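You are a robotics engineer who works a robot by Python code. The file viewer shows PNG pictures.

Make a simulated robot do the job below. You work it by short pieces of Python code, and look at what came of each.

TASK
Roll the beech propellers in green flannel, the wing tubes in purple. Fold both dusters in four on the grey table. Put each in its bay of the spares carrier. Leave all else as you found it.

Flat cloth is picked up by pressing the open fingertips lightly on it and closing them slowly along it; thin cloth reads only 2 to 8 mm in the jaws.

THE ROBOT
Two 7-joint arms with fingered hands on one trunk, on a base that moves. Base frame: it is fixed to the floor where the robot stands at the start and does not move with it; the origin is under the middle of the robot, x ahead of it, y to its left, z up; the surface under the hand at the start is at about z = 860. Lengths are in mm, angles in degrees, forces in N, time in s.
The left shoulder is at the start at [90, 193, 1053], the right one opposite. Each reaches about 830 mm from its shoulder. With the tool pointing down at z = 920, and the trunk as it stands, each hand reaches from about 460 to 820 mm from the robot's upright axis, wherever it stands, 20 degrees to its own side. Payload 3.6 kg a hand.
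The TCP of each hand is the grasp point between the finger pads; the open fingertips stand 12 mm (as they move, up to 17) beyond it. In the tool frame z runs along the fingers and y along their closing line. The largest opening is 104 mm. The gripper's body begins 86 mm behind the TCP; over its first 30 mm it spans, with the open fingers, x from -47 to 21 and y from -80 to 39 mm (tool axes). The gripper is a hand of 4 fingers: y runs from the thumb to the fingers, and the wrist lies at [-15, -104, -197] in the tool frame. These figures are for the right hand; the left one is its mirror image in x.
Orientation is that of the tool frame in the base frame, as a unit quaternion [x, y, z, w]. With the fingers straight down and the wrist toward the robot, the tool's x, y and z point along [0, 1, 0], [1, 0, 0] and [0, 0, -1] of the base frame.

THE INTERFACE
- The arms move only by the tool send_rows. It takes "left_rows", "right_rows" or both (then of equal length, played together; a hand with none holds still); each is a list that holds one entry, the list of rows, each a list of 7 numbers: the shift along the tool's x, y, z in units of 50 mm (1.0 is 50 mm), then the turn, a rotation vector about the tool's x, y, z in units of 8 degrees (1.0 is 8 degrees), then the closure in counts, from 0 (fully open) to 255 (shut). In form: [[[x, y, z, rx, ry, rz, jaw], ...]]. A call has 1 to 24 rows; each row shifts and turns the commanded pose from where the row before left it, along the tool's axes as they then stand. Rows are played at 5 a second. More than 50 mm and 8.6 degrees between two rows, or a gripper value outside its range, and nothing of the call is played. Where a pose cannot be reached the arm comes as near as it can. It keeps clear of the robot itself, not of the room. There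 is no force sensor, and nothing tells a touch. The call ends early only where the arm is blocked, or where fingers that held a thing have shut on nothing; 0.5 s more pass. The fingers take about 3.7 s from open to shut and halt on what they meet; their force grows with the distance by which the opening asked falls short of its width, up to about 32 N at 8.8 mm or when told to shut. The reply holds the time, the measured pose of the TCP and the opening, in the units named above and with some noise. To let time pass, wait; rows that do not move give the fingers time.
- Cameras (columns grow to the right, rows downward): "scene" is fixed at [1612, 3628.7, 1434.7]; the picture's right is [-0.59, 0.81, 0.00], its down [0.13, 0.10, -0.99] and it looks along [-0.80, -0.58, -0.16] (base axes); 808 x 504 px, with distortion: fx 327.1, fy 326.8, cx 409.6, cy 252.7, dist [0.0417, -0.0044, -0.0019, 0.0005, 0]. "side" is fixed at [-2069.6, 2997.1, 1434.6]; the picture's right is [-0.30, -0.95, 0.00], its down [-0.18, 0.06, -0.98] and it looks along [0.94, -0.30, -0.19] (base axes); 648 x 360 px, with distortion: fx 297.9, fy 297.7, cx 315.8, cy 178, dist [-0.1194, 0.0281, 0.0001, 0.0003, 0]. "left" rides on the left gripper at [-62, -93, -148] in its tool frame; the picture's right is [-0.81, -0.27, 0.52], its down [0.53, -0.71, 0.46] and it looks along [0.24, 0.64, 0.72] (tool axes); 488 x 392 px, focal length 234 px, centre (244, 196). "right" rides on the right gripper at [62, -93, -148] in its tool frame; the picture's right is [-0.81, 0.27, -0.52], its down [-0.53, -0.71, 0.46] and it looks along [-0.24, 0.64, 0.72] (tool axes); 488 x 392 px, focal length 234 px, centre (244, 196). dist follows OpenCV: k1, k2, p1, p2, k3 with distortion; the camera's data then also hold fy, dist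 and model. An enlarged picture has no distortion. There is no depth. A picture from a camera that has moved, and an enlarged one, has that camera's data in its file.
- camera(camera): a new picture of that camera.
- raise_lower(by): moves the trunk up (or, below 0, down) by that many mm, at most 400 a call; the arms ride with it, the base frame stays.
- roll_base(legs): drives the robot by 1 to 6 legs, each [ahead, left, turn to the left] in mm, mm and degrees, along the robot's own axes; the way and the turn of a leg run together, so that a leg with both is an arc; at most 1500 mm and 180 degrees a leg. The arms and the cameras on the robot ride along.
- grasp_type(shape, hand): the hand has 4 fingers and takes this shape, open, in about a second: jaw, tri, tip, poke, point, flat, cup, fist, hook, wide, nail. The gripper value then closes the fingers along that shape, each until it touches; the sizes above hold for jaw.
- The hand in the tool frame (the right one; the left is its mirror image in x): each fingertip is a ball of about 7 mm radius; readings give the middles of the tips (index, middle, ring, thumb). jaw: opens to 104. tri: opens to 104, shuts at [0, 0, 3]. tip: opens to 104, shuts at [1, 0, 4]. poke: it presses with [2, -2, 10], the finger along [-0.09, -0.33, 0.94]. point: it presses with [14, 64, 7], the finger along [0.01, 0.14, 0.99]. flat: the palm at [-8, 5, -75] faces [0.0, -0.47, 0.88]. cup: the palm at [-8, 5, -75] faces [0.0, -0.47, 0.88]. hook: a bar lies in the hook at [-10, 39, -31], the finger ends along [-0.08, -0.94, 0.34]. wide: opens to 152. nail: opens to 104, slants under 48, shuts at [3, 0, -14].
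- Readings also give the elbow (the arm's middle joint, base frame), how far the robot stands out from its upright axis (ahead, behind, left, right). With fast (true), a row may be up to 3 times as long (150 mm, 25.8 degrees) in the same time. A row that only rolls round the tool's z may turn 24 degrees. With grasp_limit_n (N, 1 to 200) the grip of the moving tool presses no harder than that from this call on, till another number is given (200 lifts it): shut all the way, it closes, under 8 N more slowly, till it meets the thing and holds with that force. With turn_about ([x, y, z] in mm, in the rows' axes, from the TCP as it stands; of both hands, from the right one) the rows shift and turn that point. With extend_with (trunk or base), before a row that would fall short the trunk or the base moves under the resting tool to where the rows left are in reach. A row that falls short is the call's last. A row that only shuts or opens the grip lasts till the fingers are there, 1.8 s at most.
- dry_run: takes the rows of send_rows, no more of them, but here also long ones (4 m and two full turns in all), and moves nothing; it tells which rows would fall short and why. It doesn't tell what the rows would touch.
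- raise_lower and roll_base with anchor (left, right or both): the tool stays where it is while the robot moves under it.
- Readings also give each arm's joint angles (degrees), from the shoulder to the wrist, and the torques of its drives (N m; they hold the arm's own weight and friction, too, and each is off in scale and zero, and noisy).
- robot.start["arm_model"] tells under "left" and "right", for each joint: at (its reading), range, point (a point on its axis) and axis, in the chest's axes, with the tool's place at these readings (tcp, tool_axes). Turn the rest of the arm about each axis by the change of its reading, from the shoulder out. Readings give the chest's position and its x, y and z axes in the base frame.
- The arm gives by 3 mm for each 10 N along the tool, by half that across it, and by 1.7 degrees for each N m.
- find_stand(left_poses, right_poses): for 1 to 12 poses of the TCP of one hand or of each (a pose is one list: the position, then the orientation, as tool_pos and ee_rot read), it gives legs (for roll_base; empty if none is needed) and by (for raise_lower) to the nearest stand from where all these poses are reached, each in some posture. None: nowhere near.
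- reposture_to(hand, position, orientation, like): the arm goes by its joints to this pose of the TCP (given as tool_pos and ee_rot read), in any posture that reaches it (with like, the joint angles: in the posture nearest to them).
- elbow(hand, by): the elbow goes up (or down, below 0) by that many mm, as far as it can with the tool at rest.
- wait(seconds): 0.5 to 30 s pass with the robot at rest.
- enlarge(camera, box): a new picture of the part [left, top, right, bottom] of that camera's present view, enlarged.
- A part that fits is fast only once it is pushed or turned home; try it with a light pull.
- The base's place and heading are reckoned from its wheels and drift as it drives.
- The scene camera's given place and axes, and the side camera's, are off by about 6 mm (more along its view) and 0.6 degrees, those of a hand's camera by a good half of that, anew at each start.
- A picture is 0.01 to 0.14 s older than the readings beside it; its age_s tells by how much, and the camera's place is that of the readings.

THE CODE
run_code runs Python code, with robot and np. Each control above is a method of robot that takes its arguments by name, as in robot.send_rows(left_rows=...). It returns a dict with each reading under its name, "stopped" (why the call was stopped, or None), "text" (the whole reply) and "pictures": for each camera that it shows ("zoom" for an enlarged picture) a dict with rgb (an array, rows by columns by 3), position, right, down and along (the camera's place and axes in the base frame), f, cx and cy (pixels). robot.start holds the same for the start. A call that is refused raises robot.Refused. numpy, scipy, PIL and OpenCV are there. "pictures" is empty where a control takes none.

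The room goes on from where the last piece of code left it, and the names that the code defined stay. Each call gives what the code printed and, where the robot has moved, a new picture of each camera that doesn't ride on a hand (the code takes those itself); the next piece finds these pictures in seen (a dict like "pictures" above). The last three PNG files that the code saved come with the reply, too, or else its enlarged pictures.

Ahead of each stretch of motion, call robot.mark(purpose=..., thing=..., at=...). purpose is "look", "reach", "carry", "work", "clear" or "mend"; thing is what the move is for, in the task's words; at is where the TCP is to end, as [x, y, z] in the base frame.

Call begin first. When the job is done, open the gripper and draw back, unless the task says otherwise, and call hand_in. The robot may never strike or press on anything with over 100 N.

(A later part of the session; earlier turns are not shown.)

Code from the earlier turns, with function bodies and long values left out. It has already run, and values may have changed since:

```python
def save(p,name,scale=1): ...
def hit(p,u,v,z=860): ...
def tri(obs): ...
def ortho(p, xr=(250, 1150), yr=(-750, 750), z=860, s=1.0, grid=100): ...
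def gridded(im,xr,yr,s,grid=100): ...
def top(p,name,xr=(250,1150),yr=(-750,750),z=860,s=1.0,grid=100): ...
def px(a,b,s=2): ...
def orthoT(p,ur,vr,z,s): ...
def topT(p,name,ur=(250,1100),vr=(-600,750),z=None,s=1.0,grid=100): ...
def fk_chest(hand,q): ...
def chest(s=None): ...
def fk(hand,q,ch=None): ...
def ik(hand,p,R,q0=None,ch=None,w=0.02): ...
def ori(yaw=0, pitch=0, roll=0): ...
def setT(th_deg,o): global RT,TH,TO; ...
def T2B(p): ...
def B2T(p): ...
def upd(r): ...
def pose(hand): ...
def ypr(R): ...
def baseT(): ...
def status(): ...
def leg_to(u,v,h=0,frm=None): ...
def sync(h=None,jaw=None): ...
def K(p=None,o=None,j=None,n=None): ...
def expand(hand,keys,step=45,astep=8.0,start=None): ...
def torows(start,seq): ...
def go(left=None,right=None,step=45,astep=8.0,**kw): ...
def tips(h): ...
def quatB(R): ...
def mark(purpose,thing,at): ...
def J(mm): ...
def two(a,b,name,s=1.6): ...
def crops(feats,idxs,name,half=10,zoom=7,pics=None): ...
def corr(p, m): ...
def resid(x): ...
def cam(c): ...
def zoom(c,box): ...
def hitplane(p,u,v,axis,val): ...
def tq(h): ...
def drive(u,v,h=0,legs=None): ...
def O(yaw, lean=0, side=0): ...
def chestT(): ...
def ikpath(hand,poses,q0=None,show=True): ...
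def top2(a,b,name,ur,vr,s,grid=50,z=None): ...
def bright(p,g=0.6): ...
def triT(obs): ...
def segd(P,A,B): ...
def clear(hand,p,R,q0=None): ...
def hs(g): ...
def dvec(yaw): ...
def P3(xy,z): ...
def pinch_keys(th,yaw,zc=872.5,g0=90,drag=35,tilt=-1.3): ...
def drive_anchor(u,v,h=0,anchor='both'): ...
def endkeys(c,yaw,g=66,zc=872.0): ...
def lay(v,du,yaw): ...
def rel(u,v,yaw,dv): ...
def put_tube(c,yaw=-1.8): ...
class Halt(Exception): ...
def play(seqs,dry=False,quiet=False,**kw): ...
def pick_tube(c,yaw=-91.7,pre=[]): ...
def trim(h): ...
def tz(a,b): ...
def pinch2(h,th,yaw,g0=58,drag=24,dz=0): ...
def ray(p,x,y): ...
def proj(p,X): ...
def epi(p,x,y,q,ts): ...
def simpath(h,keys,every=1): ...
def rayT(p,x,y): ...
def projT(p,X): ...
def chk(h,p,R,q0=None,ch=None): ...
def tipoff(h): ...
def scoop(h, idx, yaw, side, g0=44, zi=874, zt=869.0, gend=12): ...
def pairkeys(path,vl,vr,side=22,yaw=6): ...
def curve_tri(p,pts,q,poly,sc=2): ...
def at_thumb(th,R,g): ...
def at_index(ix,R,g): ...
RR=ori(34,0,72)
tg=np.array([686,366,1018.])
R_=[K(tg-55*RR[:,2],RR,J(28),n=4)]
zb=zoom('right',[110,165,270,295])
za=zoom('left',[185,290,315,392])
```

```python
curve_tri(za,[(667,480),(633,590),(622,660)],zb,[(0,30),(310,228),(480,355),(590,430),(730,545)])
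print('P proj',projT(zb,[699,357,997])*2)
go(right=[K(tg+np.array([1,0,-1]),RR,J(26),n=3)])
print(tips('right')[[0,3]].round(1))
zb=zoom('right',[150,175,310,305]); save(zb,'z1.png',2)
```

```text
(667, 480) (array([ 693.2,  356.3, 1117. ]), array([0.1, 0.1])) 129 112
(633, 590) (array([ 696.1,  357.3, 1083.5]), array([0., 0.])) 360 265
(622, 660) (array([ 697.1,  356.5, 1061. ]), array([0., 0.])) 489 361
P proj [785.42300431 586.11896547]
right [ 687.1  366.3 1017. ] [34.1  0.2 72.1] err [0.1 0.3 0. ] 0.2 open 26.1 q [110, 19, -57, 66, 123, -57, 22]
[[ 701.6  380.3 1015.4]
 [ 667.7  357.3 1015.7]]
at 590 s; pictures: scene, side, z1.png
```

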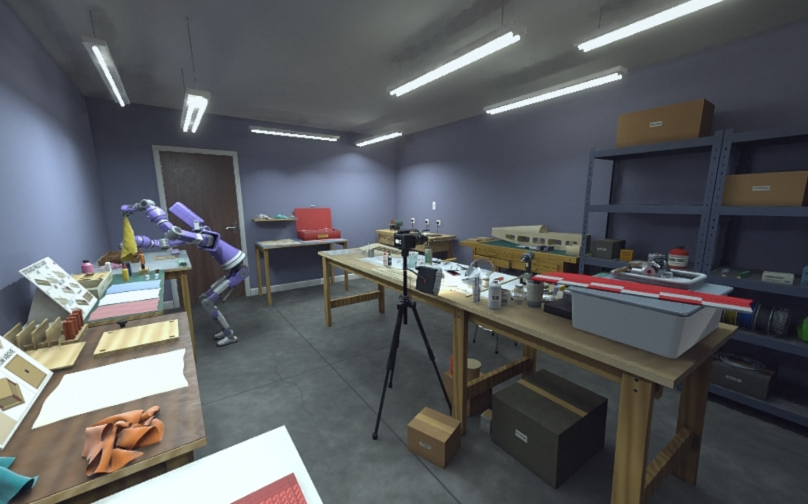

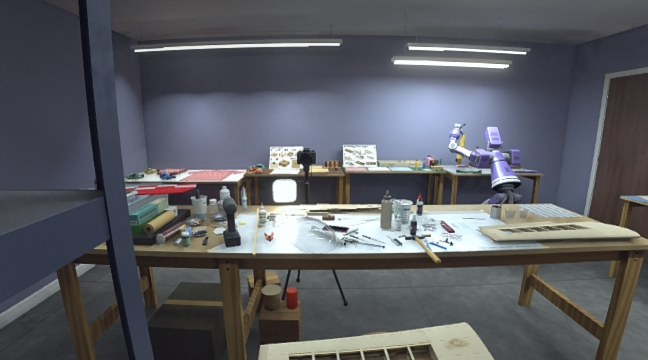

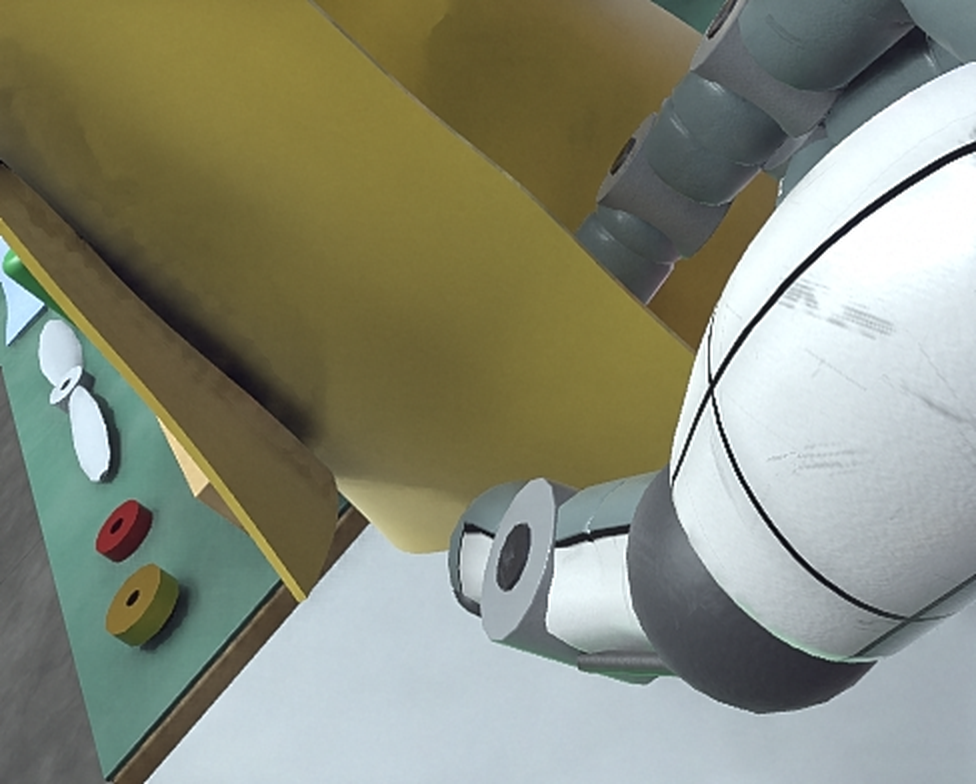

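```python
go(right=[K(j=J(2),n=5),K(j=255)])
print(np.linalg.norm(pose('left')[0]-pose('right')[0]))
go(right=[K([676,325,1040],ori(26,0,62),n=2)])
zb=zoom('right',[150,175,310,305]); save(zb,'z1.png',2)
L=[K([630,455,1225],O(0,-16,40),n=5),K([545,492,1165],O(-4,-6,34),n=5)]
R_=[K([625,245,1100],ori(12,-4,34),n=5),K([545,228,1165],O(2,-8,-8),n=5)]
simpath('left',L,3); simpath('right',R_,3)
r=go(left=L,right=R_,dry=True)
```

```text
right [ 687.1  366.1 1017. ] [34.1  0.3 72.1] err [0.1 0.1 0. ] 0.3 open 10.4 q [110, 19, -57, 66, 123, -57, 22]
269.425945298518
right [ 676.9  325.4 1040.6] [26.  -0.  62.1] err [0.9 0.4 0.6] 0.2 open 10.4 q [117, 31, -63, 82, 114, -51, 37]
0 [ 678.  411. 1273.] [141.  45. -49.  84.  87. -75.  51.] 0.0 0.0
3 [ 642.  444. 1237.] [137.  54. -47.  94.  91. -76.  53.] 0.0 0.0
6 [ 596.  470. 1201.] [134.  63. -45. 103.  97. -79.  53.] 0.0 0.0
9 [ 545.  492. 1165.] [132.  72. -44. 111. 104. -83.  52.] 0.0 0.0
0 [ 666.  309. 1052.] [121.  35. -66.  89. 108. -51.  45.] 0.0 0.0
3 [ 635.  261. 1088.] [134.  43. -70. 102.  94. -61.  62.] 0.0 0.0
6 [ 593.  238. 1126.] [149.  42. -72. 109.  89. -78.  72.] 0.0 0.0
9 [ 545.  228. 1165.] [163.  35. -74. 111.  90. -95.  78.] 0.0 0.0
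right hand would fall short: row 10 (row 10: the arm would meet the robot's body; short by 7.0 mm and 2.0 degrees; the last pose is in reach with the trunk moved by -50.0 mm; with extend_with the robot looks for a place from which the rows are in reach)
left fingertips at the last pose, as now bent (base frame): [[675.0, 300.0, 1164.0], [675.0, 345.0, 1209.0], [679.0, 362.0, 1204.0], [663.0, 306.0, 1162.0]]
right fingertips at the last pose, as now bent (base frame): [[596.0, 54.0, 1164.0], [575.0, 41.0, 1222.0], [567.0, 24.0, 1226.0], [583.0, 56.0, 1163.0]]
at 597 s; pictures: scene, side, z1.png
```

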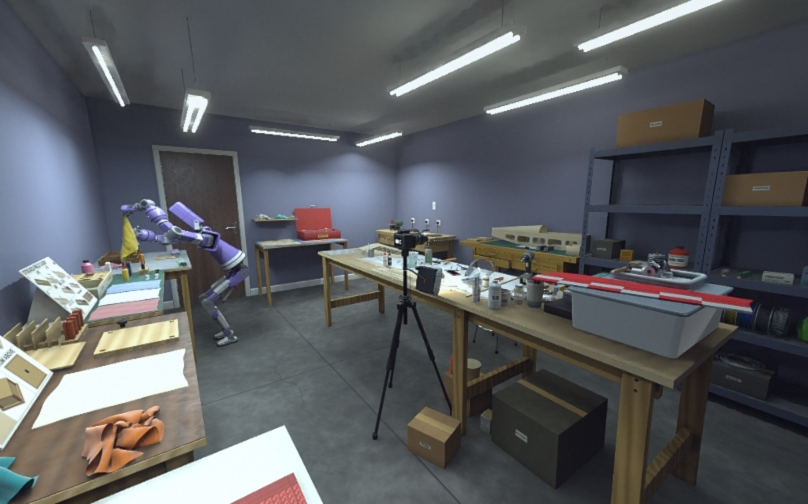

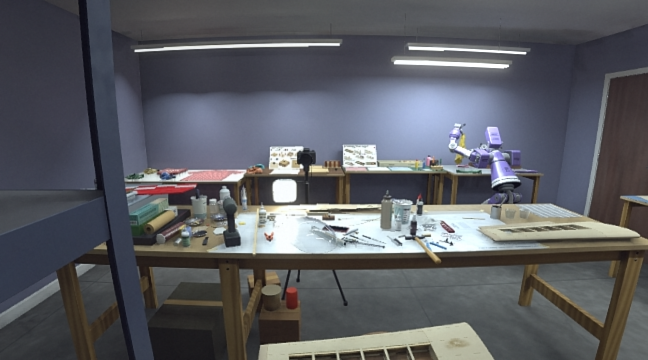

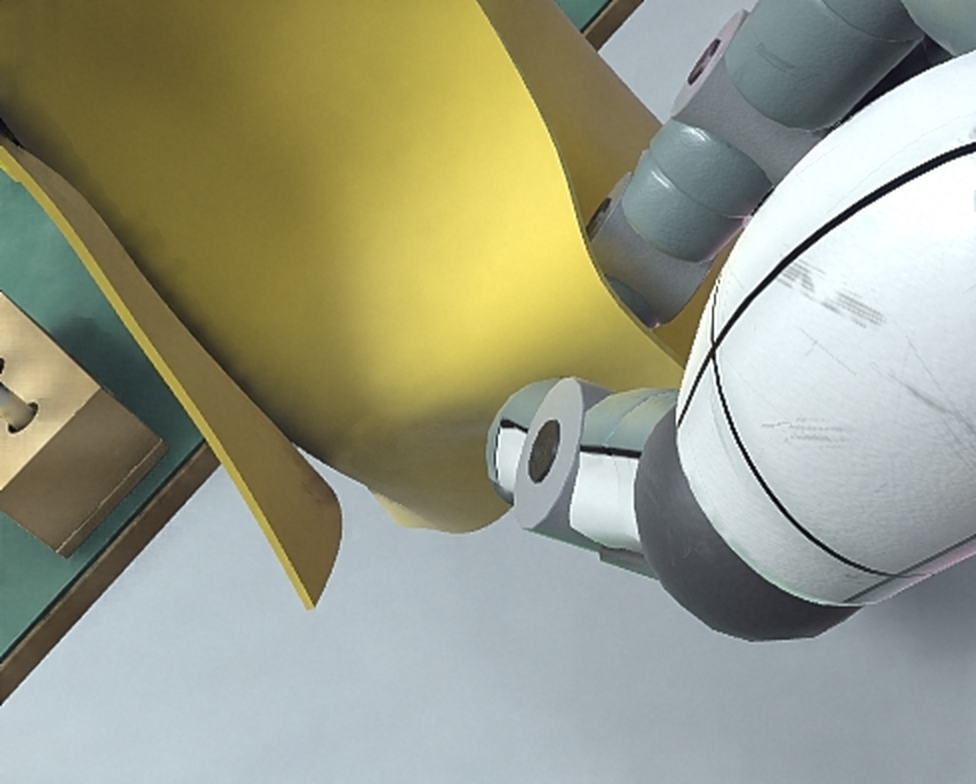

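```python
L=[K([630,455,1225],O(0,-16,40),n=5),K([552,488,1165],O(-4,-6,34),n=5)]
R_=[K([625,245,1100],ori(16,-4,36),n=5),K([552,224,1165],O(14,-4,-14),n=5)]
r=go(left=L,right=R_,dry=True)
if 'every row' in r['text']:
    mark('work','yellow duster',[552,224,1165])
    go(left=L,right=R_)
    a=cam('left'); b=cam('right'); two(a,b,'hands.png')
    zc=zoom('scene',[122,212,172,268]); save(zc,'z1.png',1.3)
    zs=zoom('side',[440,132,495,174]); save(zs,'z2.png',1.5)
```

```text
every row is in reach
left fingertips at the last pose, as now bent (base frame): [[681.0, 294.0, 1164.0], [680.0, 339.0, 1209.0], [684.0, 356.0, 1204.0], [668.0, 300.0, 1162.0]]
right fingertips at the last pose, as now bent (base frame): [[601.0, 49.0, 1164.0], [584.0, 27.0, 1220.0], [580.0, 9.0, 1223.0], [588.0, 49.0, 1163.0]]
left [ 552.6  489.2 1165.5] [ -3.6  -8.2 -33.6] err [0.6 1.2 0.5] 0.3 open 7.8 q [132, 71, -44, 110, 104, -83, 52]
right [ 552.9  224.4 1164.6] [13.6 -7.2 12.8] err [ 0.9  0.4 -0.4] 0.2 open 10.4 q [154, 40, -67, 109, 93, -89, 65]
at 602 s; pictures: scene, side, hands.png, z1.png, z2.png
```

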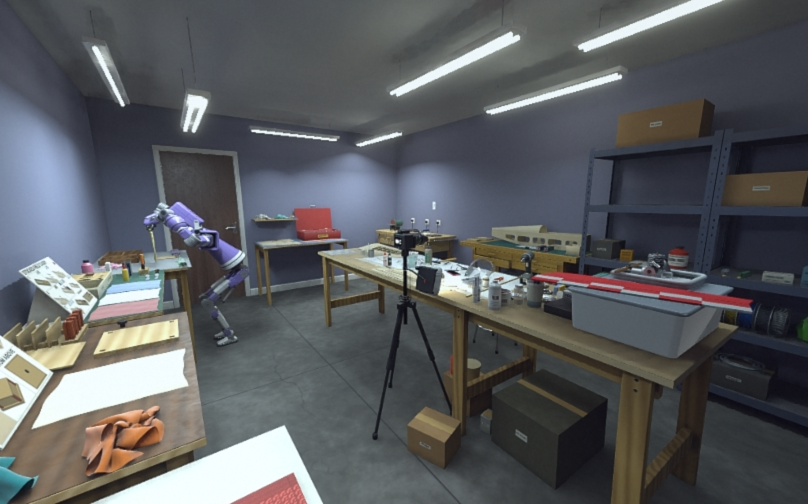

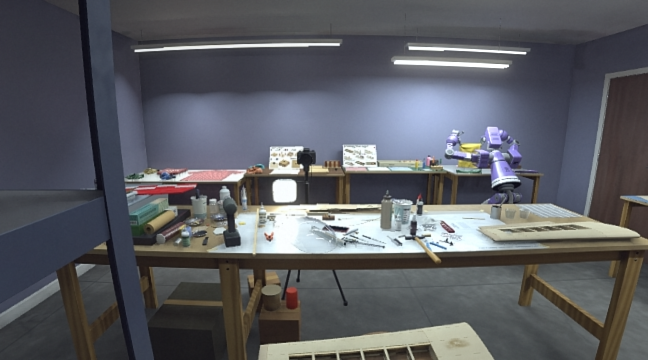

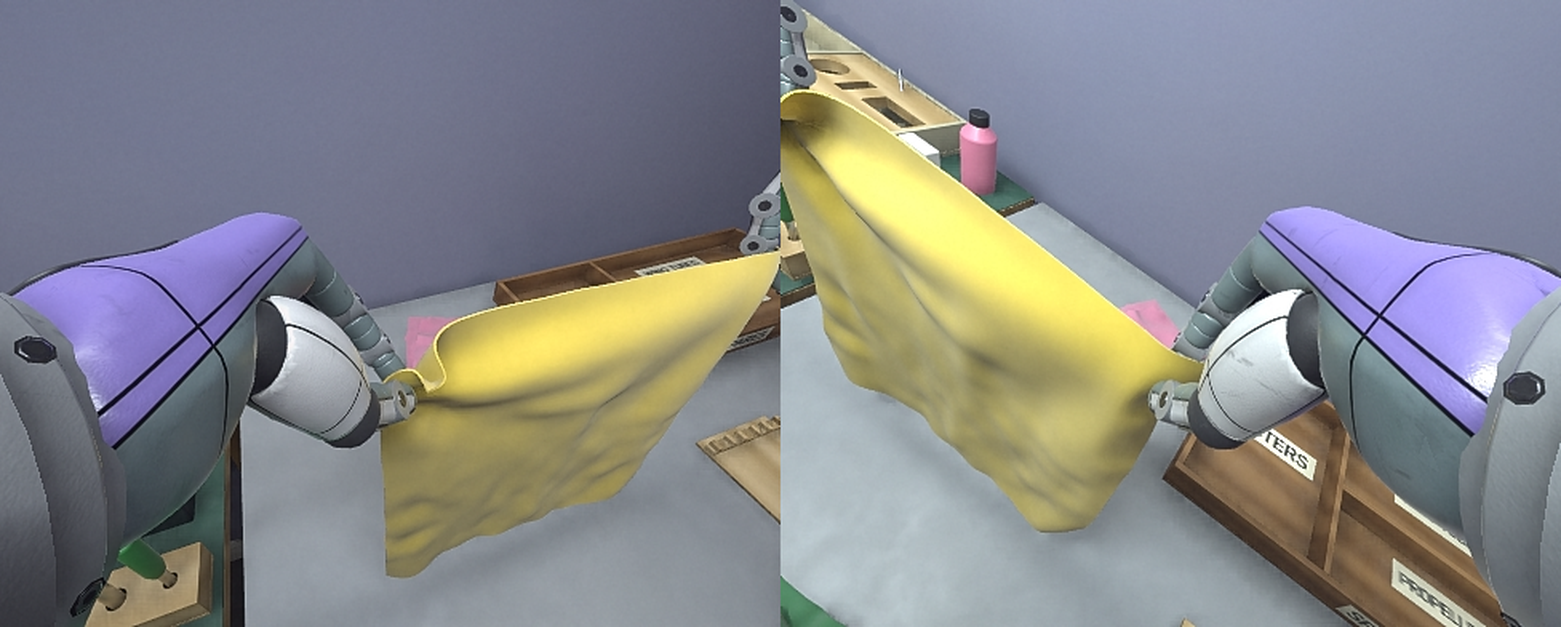

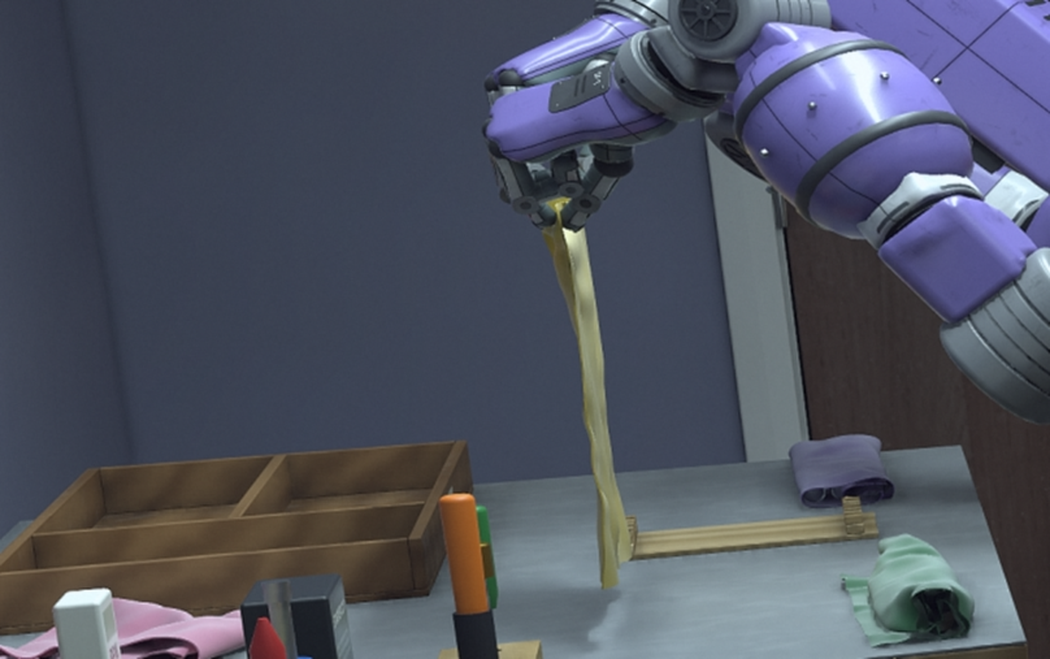

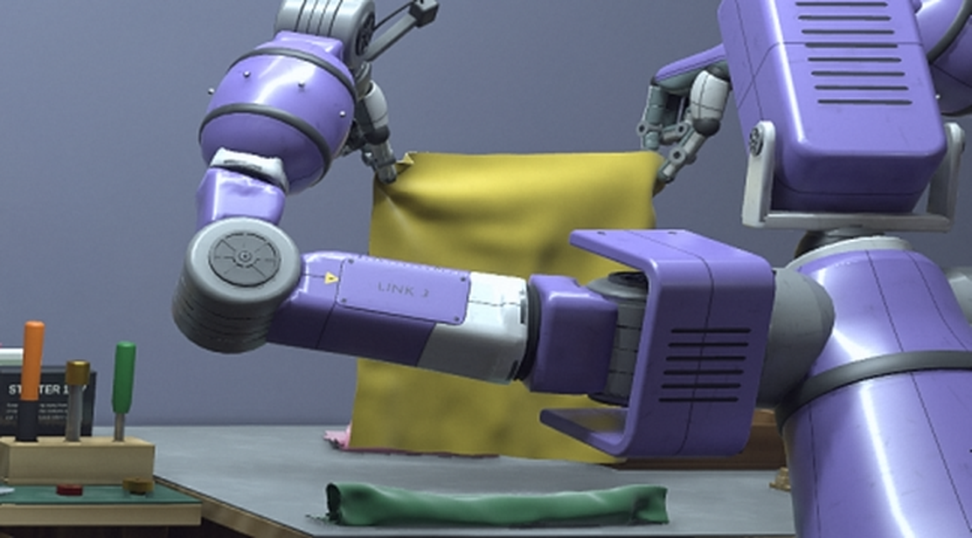

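```python
L=[K([556,489,1128],O(-4,-4,38),n=2),K([595,489,1092],O(-4,0,40),n=2),K([735,489,985],O(-4,4,40),n=6)]
R_=[K([556,224,1128],O(14,-2,-12),n=2),K([595,224,1092],O(10,0,-10),n=2),K([735,224,985],O(6,4,-6),n=6)]
clear('left',[735,489,985],O(-4,4,40)); clear('left',[560,489,882],O(-8,-4,30))
r=go(left=L,right=R_,dry=True)
```

```text
[735 489 985] [112.  54. -54.  79.  97. -66.  31.] 0.0 q6pt [ 642.  633. 1129.] q7pt [ 672.  603. 1094.] {'green': (117, 136, 140), 'orange': (181, 203, 203)}
[560 489 882] [103.  90. -72. 129.  83. -34.  43.] 0.0 q6pt [ 448.  613. 1031.] q7pt [483. 587. 997.] {'green': (186, 164, 152), 'orange': (259, 257, 254)}
every row is in reach
left fingertips at the last pose, as now bent (base frame): [[855.0, 240.0, 983.0], [863.0, 287.0, 1025.0], [866.0, 304.0, 1019.0], [843.0, 246.0, 984.0]]
right fingertips at the last pose, as now bent (base frame): [[775.0, -7.0, 983.0], [767.0, -22.0, 1042.0], [761.0, -39.0, 1048.0], [762.0, -5.0, 984.0]]
at 602 s; pictures: scene, side
```

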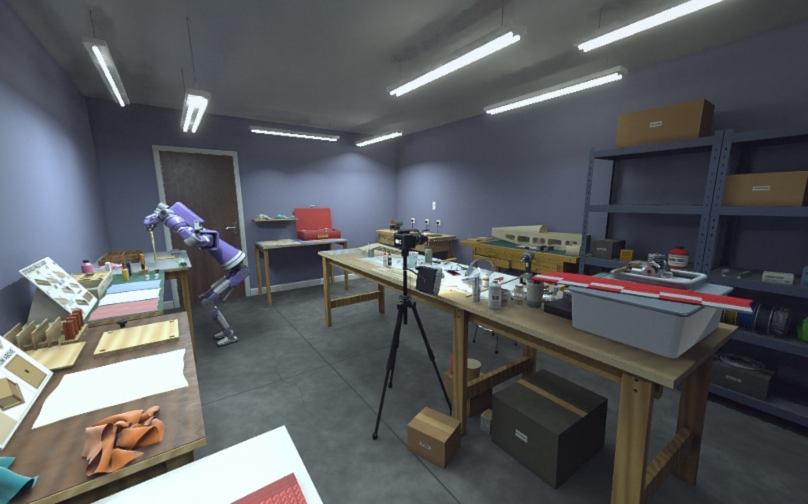

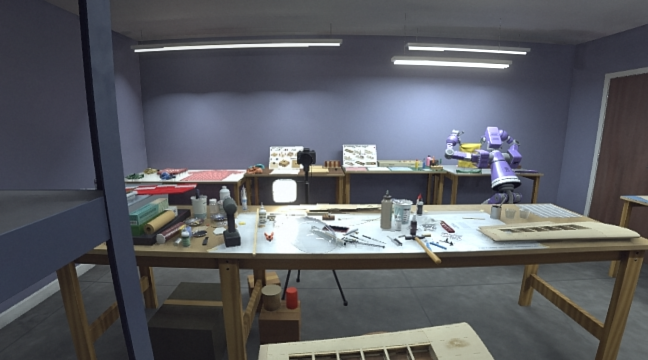

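```python
L=[K([556,485,1128],O(-4,-4,36),n=2),K([595,482,1092],O(-4,0,36),n=2),K([735,482,987],O(-4,4,34),n=6)]
R_=[K([556,220,1128],O(14,-2,-12),n=2),K([595,217,1092],O(10,0,-10),n=2),K([735,217,980],O(6,4,-6),n=6)]
mark('work','yellow duster',[735,217,980])
go(left=L,right=R_)
status()
a=cam('left'); b=cam('right'); two(a,b,'hands.png')
zc=zoom('scene',[118,235,168,272]); save(zc,'z1.png',1.3)
zs=zoom('side',[440,145,490,174]); save(zs,'z2.png',1.5)
```

```text
left [735.8 482.4 987.3] [ -3.3   1.6 -34.2] err [0.8 0.4 0.3] 0.2 open 7.8 q [116, 52, -57, 80, 92, -69, 33]
right [735.4 217.1 979.1] [6.  3.3 6.4] err [ 0.4  0.1 -0.9] 0.0 open 10.4 q [137, 27, -84, 80, 77, -76, 52]
t 605.0 stopped None base [8.660e+01 2.695e+02 2.000e-01] chest [ 161.  267. 1063.]
left [735.8 482.4 987.3] [ -3.3   1.6 -34.2] open 7.8 tip q [116, 52, -57, 80, 92, -69, 33] elb [ 388.  691. 1032.]
right [735.4 217.1 979.1] [6.  3.3 6.4] open 10.4 tip q [137, 27, -84, 80, 77, -76, 52] elb [ 462.  -41. 1112.]
at 606 s; pictures: scene, side, hands.png, z1.png, z2.png
```

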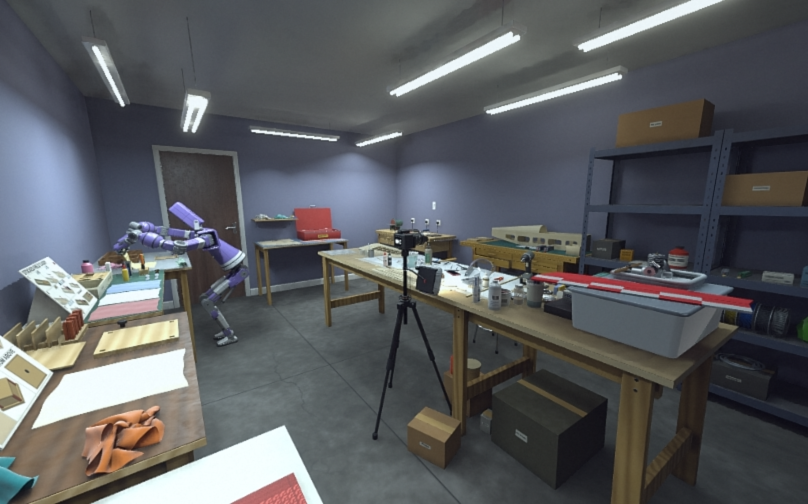

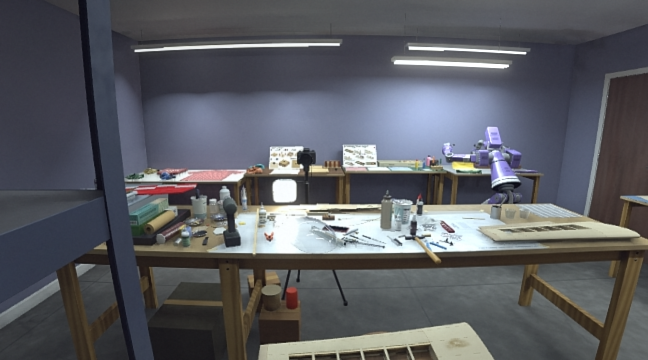

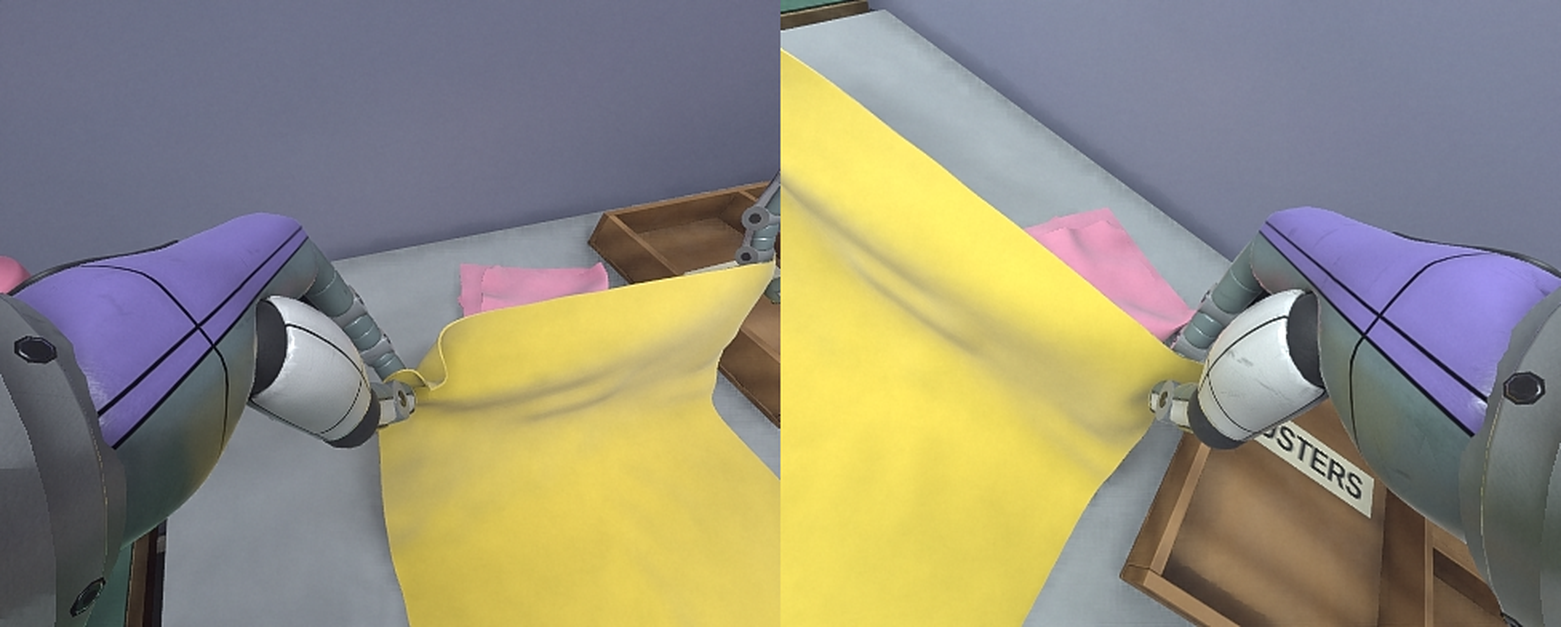

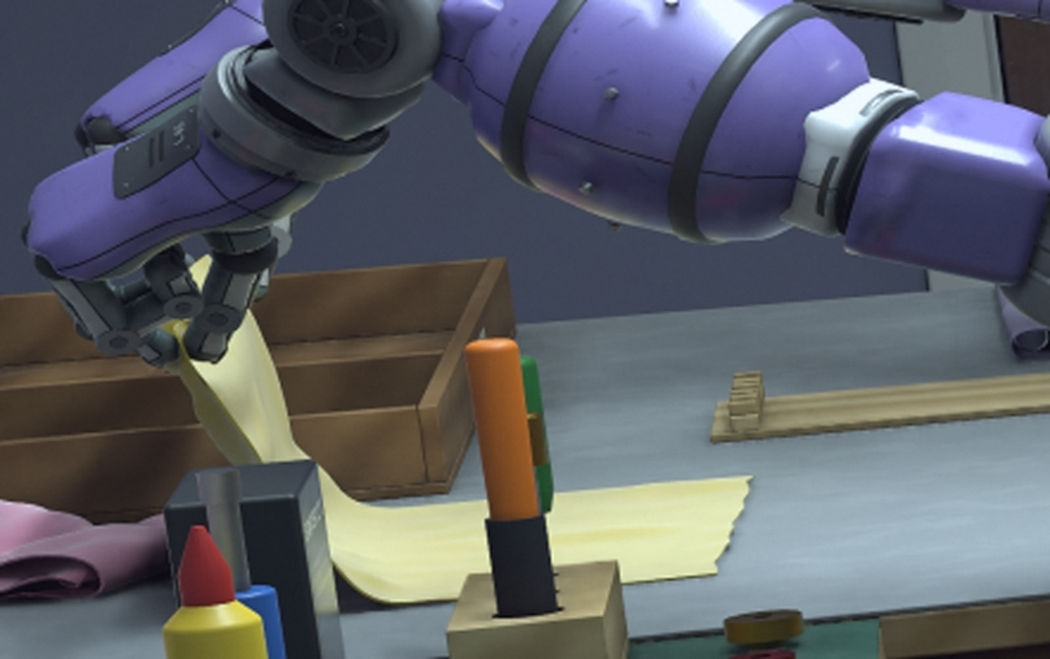

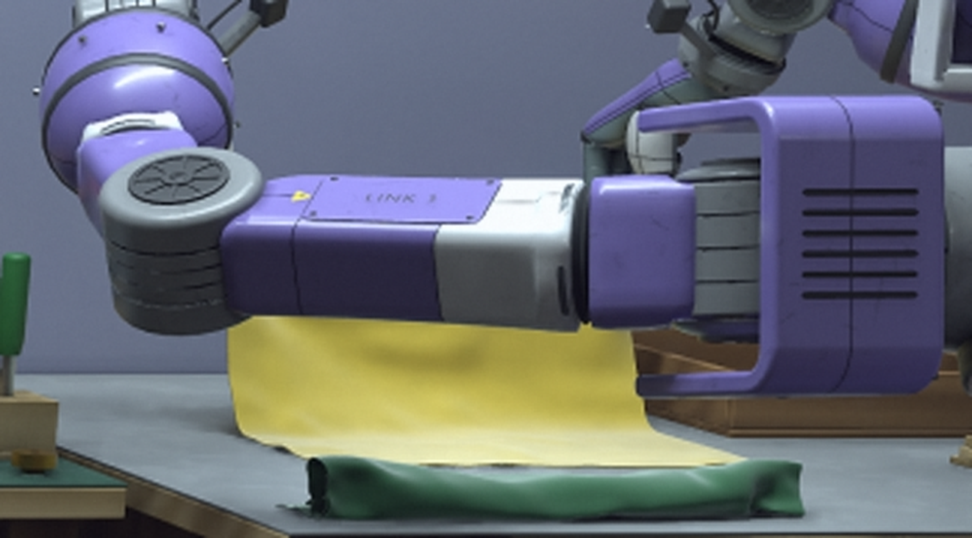

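```python
L=[K([685,482,985],O(-4,-2,32),n=2),K([635,482,955],O(-5,-6,30),n=2),K([595,482,912],O(-6,-8,28),n=2)]
R_=[K([685,217,982],O(6,-2,-6),n=2),K([635,217,953],O(8,-6,-8),n=2),K([592,217,912],O(10,-8,-10),n=2)]
go(left=L,right=R_)
a=cam('left'); b=cam('right'); two(a,b,'hands.png')
top2(a,b,'top.png',(500,760),((300,540),(160,400)),3.0)
zc=zoom('scene',[126,250,158,272]); save(zc,'z1.png',1.3)
```

```text
left [595.4 482.8 912. ] [ -5.5 -10.4 -27. ] err [0.4 0.8 0. ] 0.4 open 7.8 q [97, 83, -59, 126, 78, -42, 48]
right [592.5 217.4 911.7] [10.2 -9.5  8.7] err [ 0.5  0.4 -0.3] 0.3 open 10.4 q [129, 47, -87, 131, 52, -73, 82]
at 608 s; pictures: scene, side, hands.png, top.png, z1.png
```

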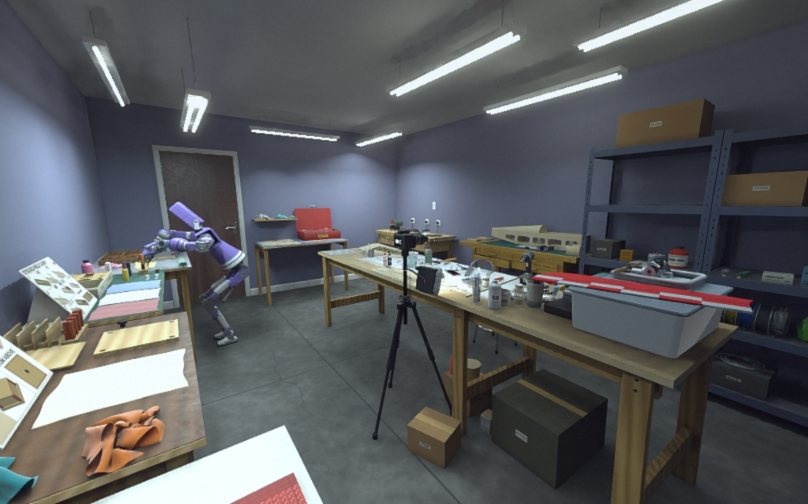

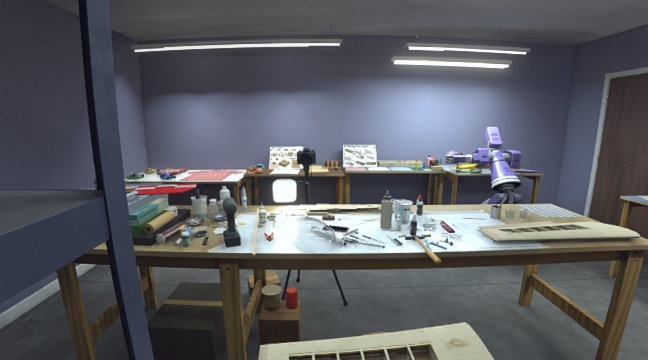

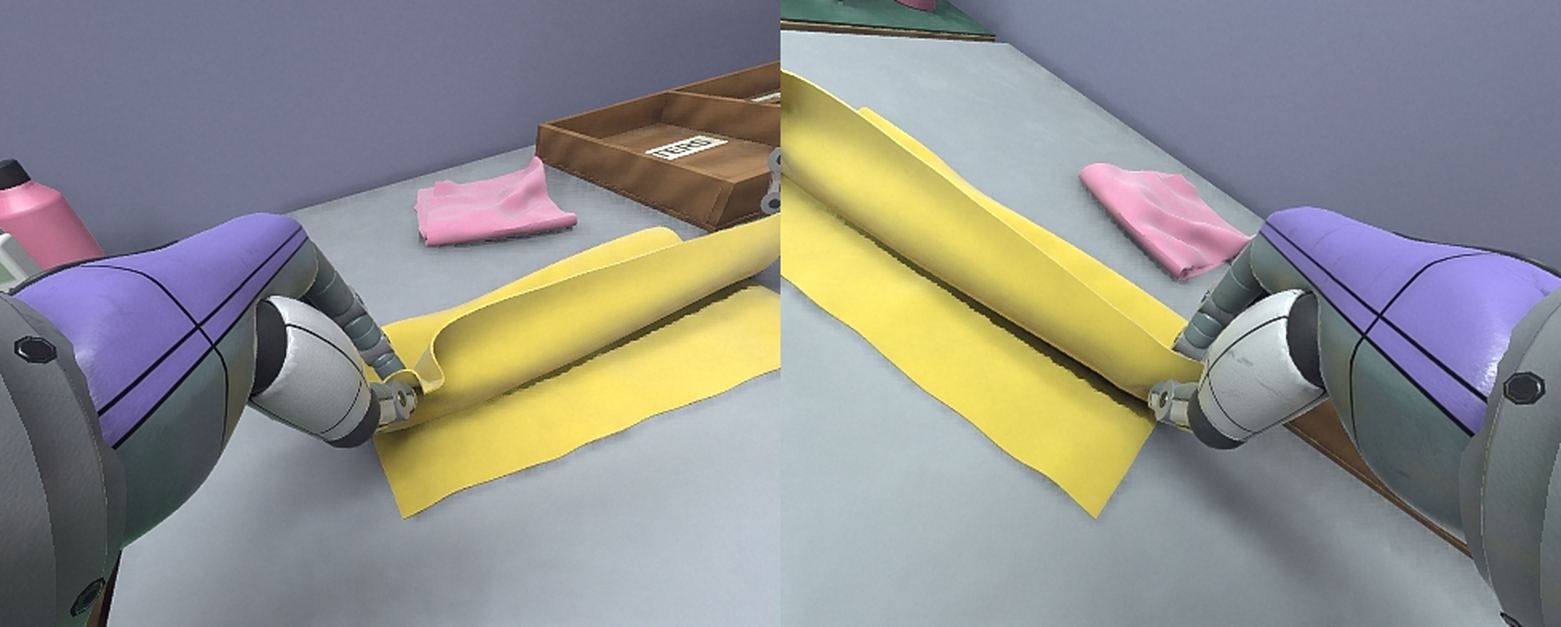

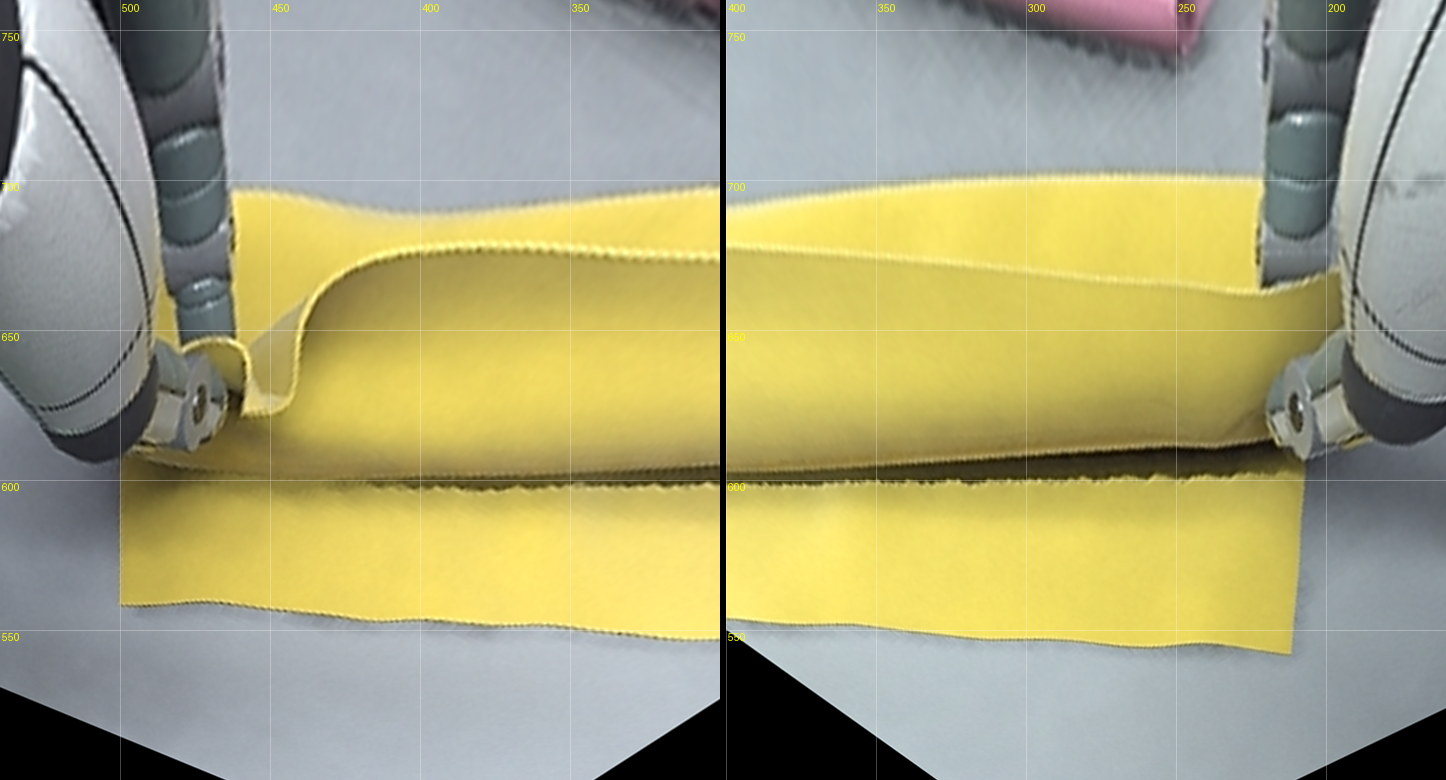

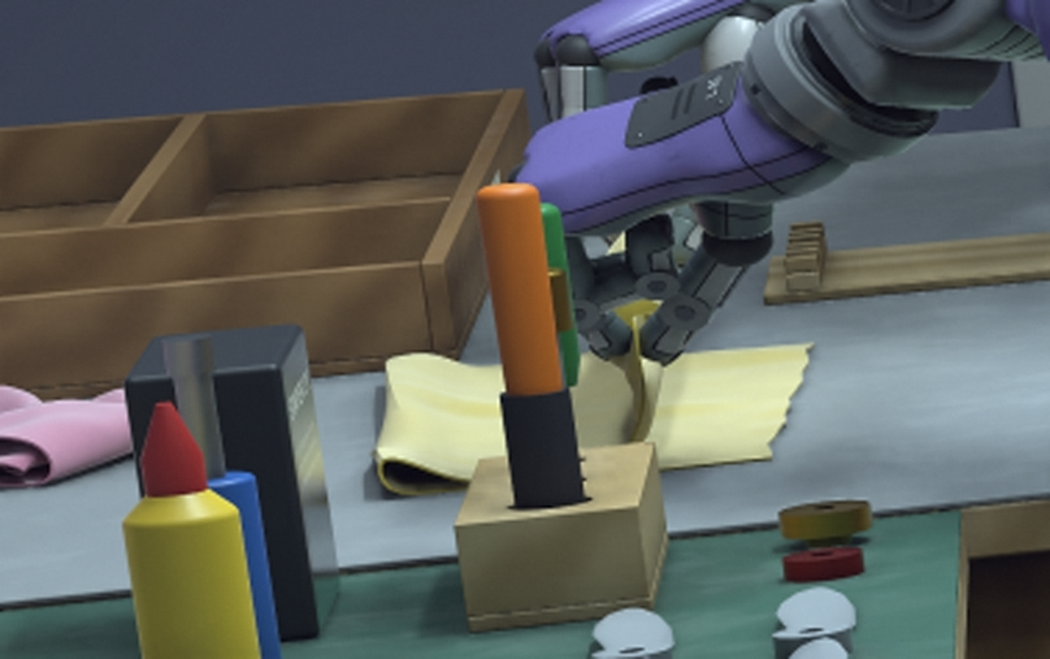

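```python
L=[K([594,489,881],O(-8,-14,27),n=3)]; R_=[K([572,226,880],O(14,-10,-18),n=3)]
L2=[K([584,490,883],O(-8,-8,27),J(26),n=4),K([556,494,888],O(-10,0,27),n=3),K([556,500,950],O(-16,0,22),J(40),n=2)]
R2=[K([563,225,882],O(16,-5,-19),J(26),n=4),K([536,220,887],O(22,2,-22),n=3),K([545,215,950],O(26,2,-20),J(40),n=2)]
simpath('right',R_+R2,2); simpath('left',L+L2,2)
r=go(left=L+L2,right=R_+R2,dry=True)
if 'every row' in r['text']:
    mark('work','yellow duster',[572,226,880])
    go(left=L,right=R_)
    mark('clear','yellow duster',[545,215,950])
    go(left=L2,right=R2)
    a=cam('left'); b=cam('right'); two(a,b,'hands.png')
    top2(a,b,'top.png',(500,760),((300,540),(160,400)),3.0)
    zc=zoom('scene',[126,250,158,272]); save(zc,'z1.png',1.3)
```

```text
0 [585. 220. 901.] [127.  49. -88. 134.  48. -70.  84.] 0.0 0.0
2 [572. 226. 880.] [121.  53. -89. 137.  39. -63.  86.] 0.0 0.0
4 [568. 226. 881.] [122.  54. -89. 137.  43. -62.  84.] 0.0 0.0
6 [563. 225. 882.] [122.  54. -89. 136.  47. -60.  82.] 0.0 0.0
8 [545. 222. 885.] [123.  58. -88. 137.  55. -56.  77.] 0.0 0.0
10 [540. 218. 918.] [128.  59. -86. 135.  67. -55.  68.] 0.0 0.0
0 [595. 484. 902.] [ 95.  85. -60. 127.  74. -37.  48.] 0.0 0.0
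2 [594. 489. 881.] [ 91.  87. -63. 128.  65. -28.  50.] 0.0 0.0
4 [589. 490. 882.] [ 92.  87. -62. 128.  71. -31.  47.] 0.0 0.0
6 [584. 490. 883.] [ 93.  86. -62. 127.  75. -35.  45.] 0.0 0.0
8 [565. 493. 886.] [ 94.  88. -60. 128.  84. -39.  41.] 0.0 0.0
10 [556. 497. 919.] [ 99.  88. -57. 127.  92. -48.  35.] 0.0 0.0
every row is in reach
left fingertips at the last pose, as now bent (base frame): [[687.0, 304.0, 948.0], [691.0, 338.0, 1002.0], [698.0, 355.0, 1001.0], [676.0, 313.0, 948.0]]
right fingertips at the last pose, as now bent (base frame): [[591.0, 44.0, 950.0], [580.0, 13.0, 1003.0], [579.0, -5.0, 1003.0], [578.0, 41.0, 949.0]]
left [594.4 490.2 881.4] [ -7.5 -17.6 -24.8] err [0.4 1.2 0.4] 0.2 open 7.8 q [90, 87, -62, 128, 66, -28, 50]
right [572.4 225.7 880.2] [ 13.9 -13.9  15.1] err [ 0.4 -0.3  0.2] 0.2 open 10.4 q [120, 53, -88, 137, 39, -63, 85]
left [556.7 501.2 950.2] [-14.9  -5.8 -21.2] err [0.7 1.2 0.2] 0.1 open 38.6 q [100, 86, -51, 125, 96, -56, 31]
right [545.8 214.7 950.3] [24.5 -6.8 19. ] err [ 0.8 -0.3  0.3] 0.1 open 39.1 q [132, 59, -83, 133, 76, -57, 62]
at 612 s; pictures: scene, side, hands.png, top.png, z1.png
```

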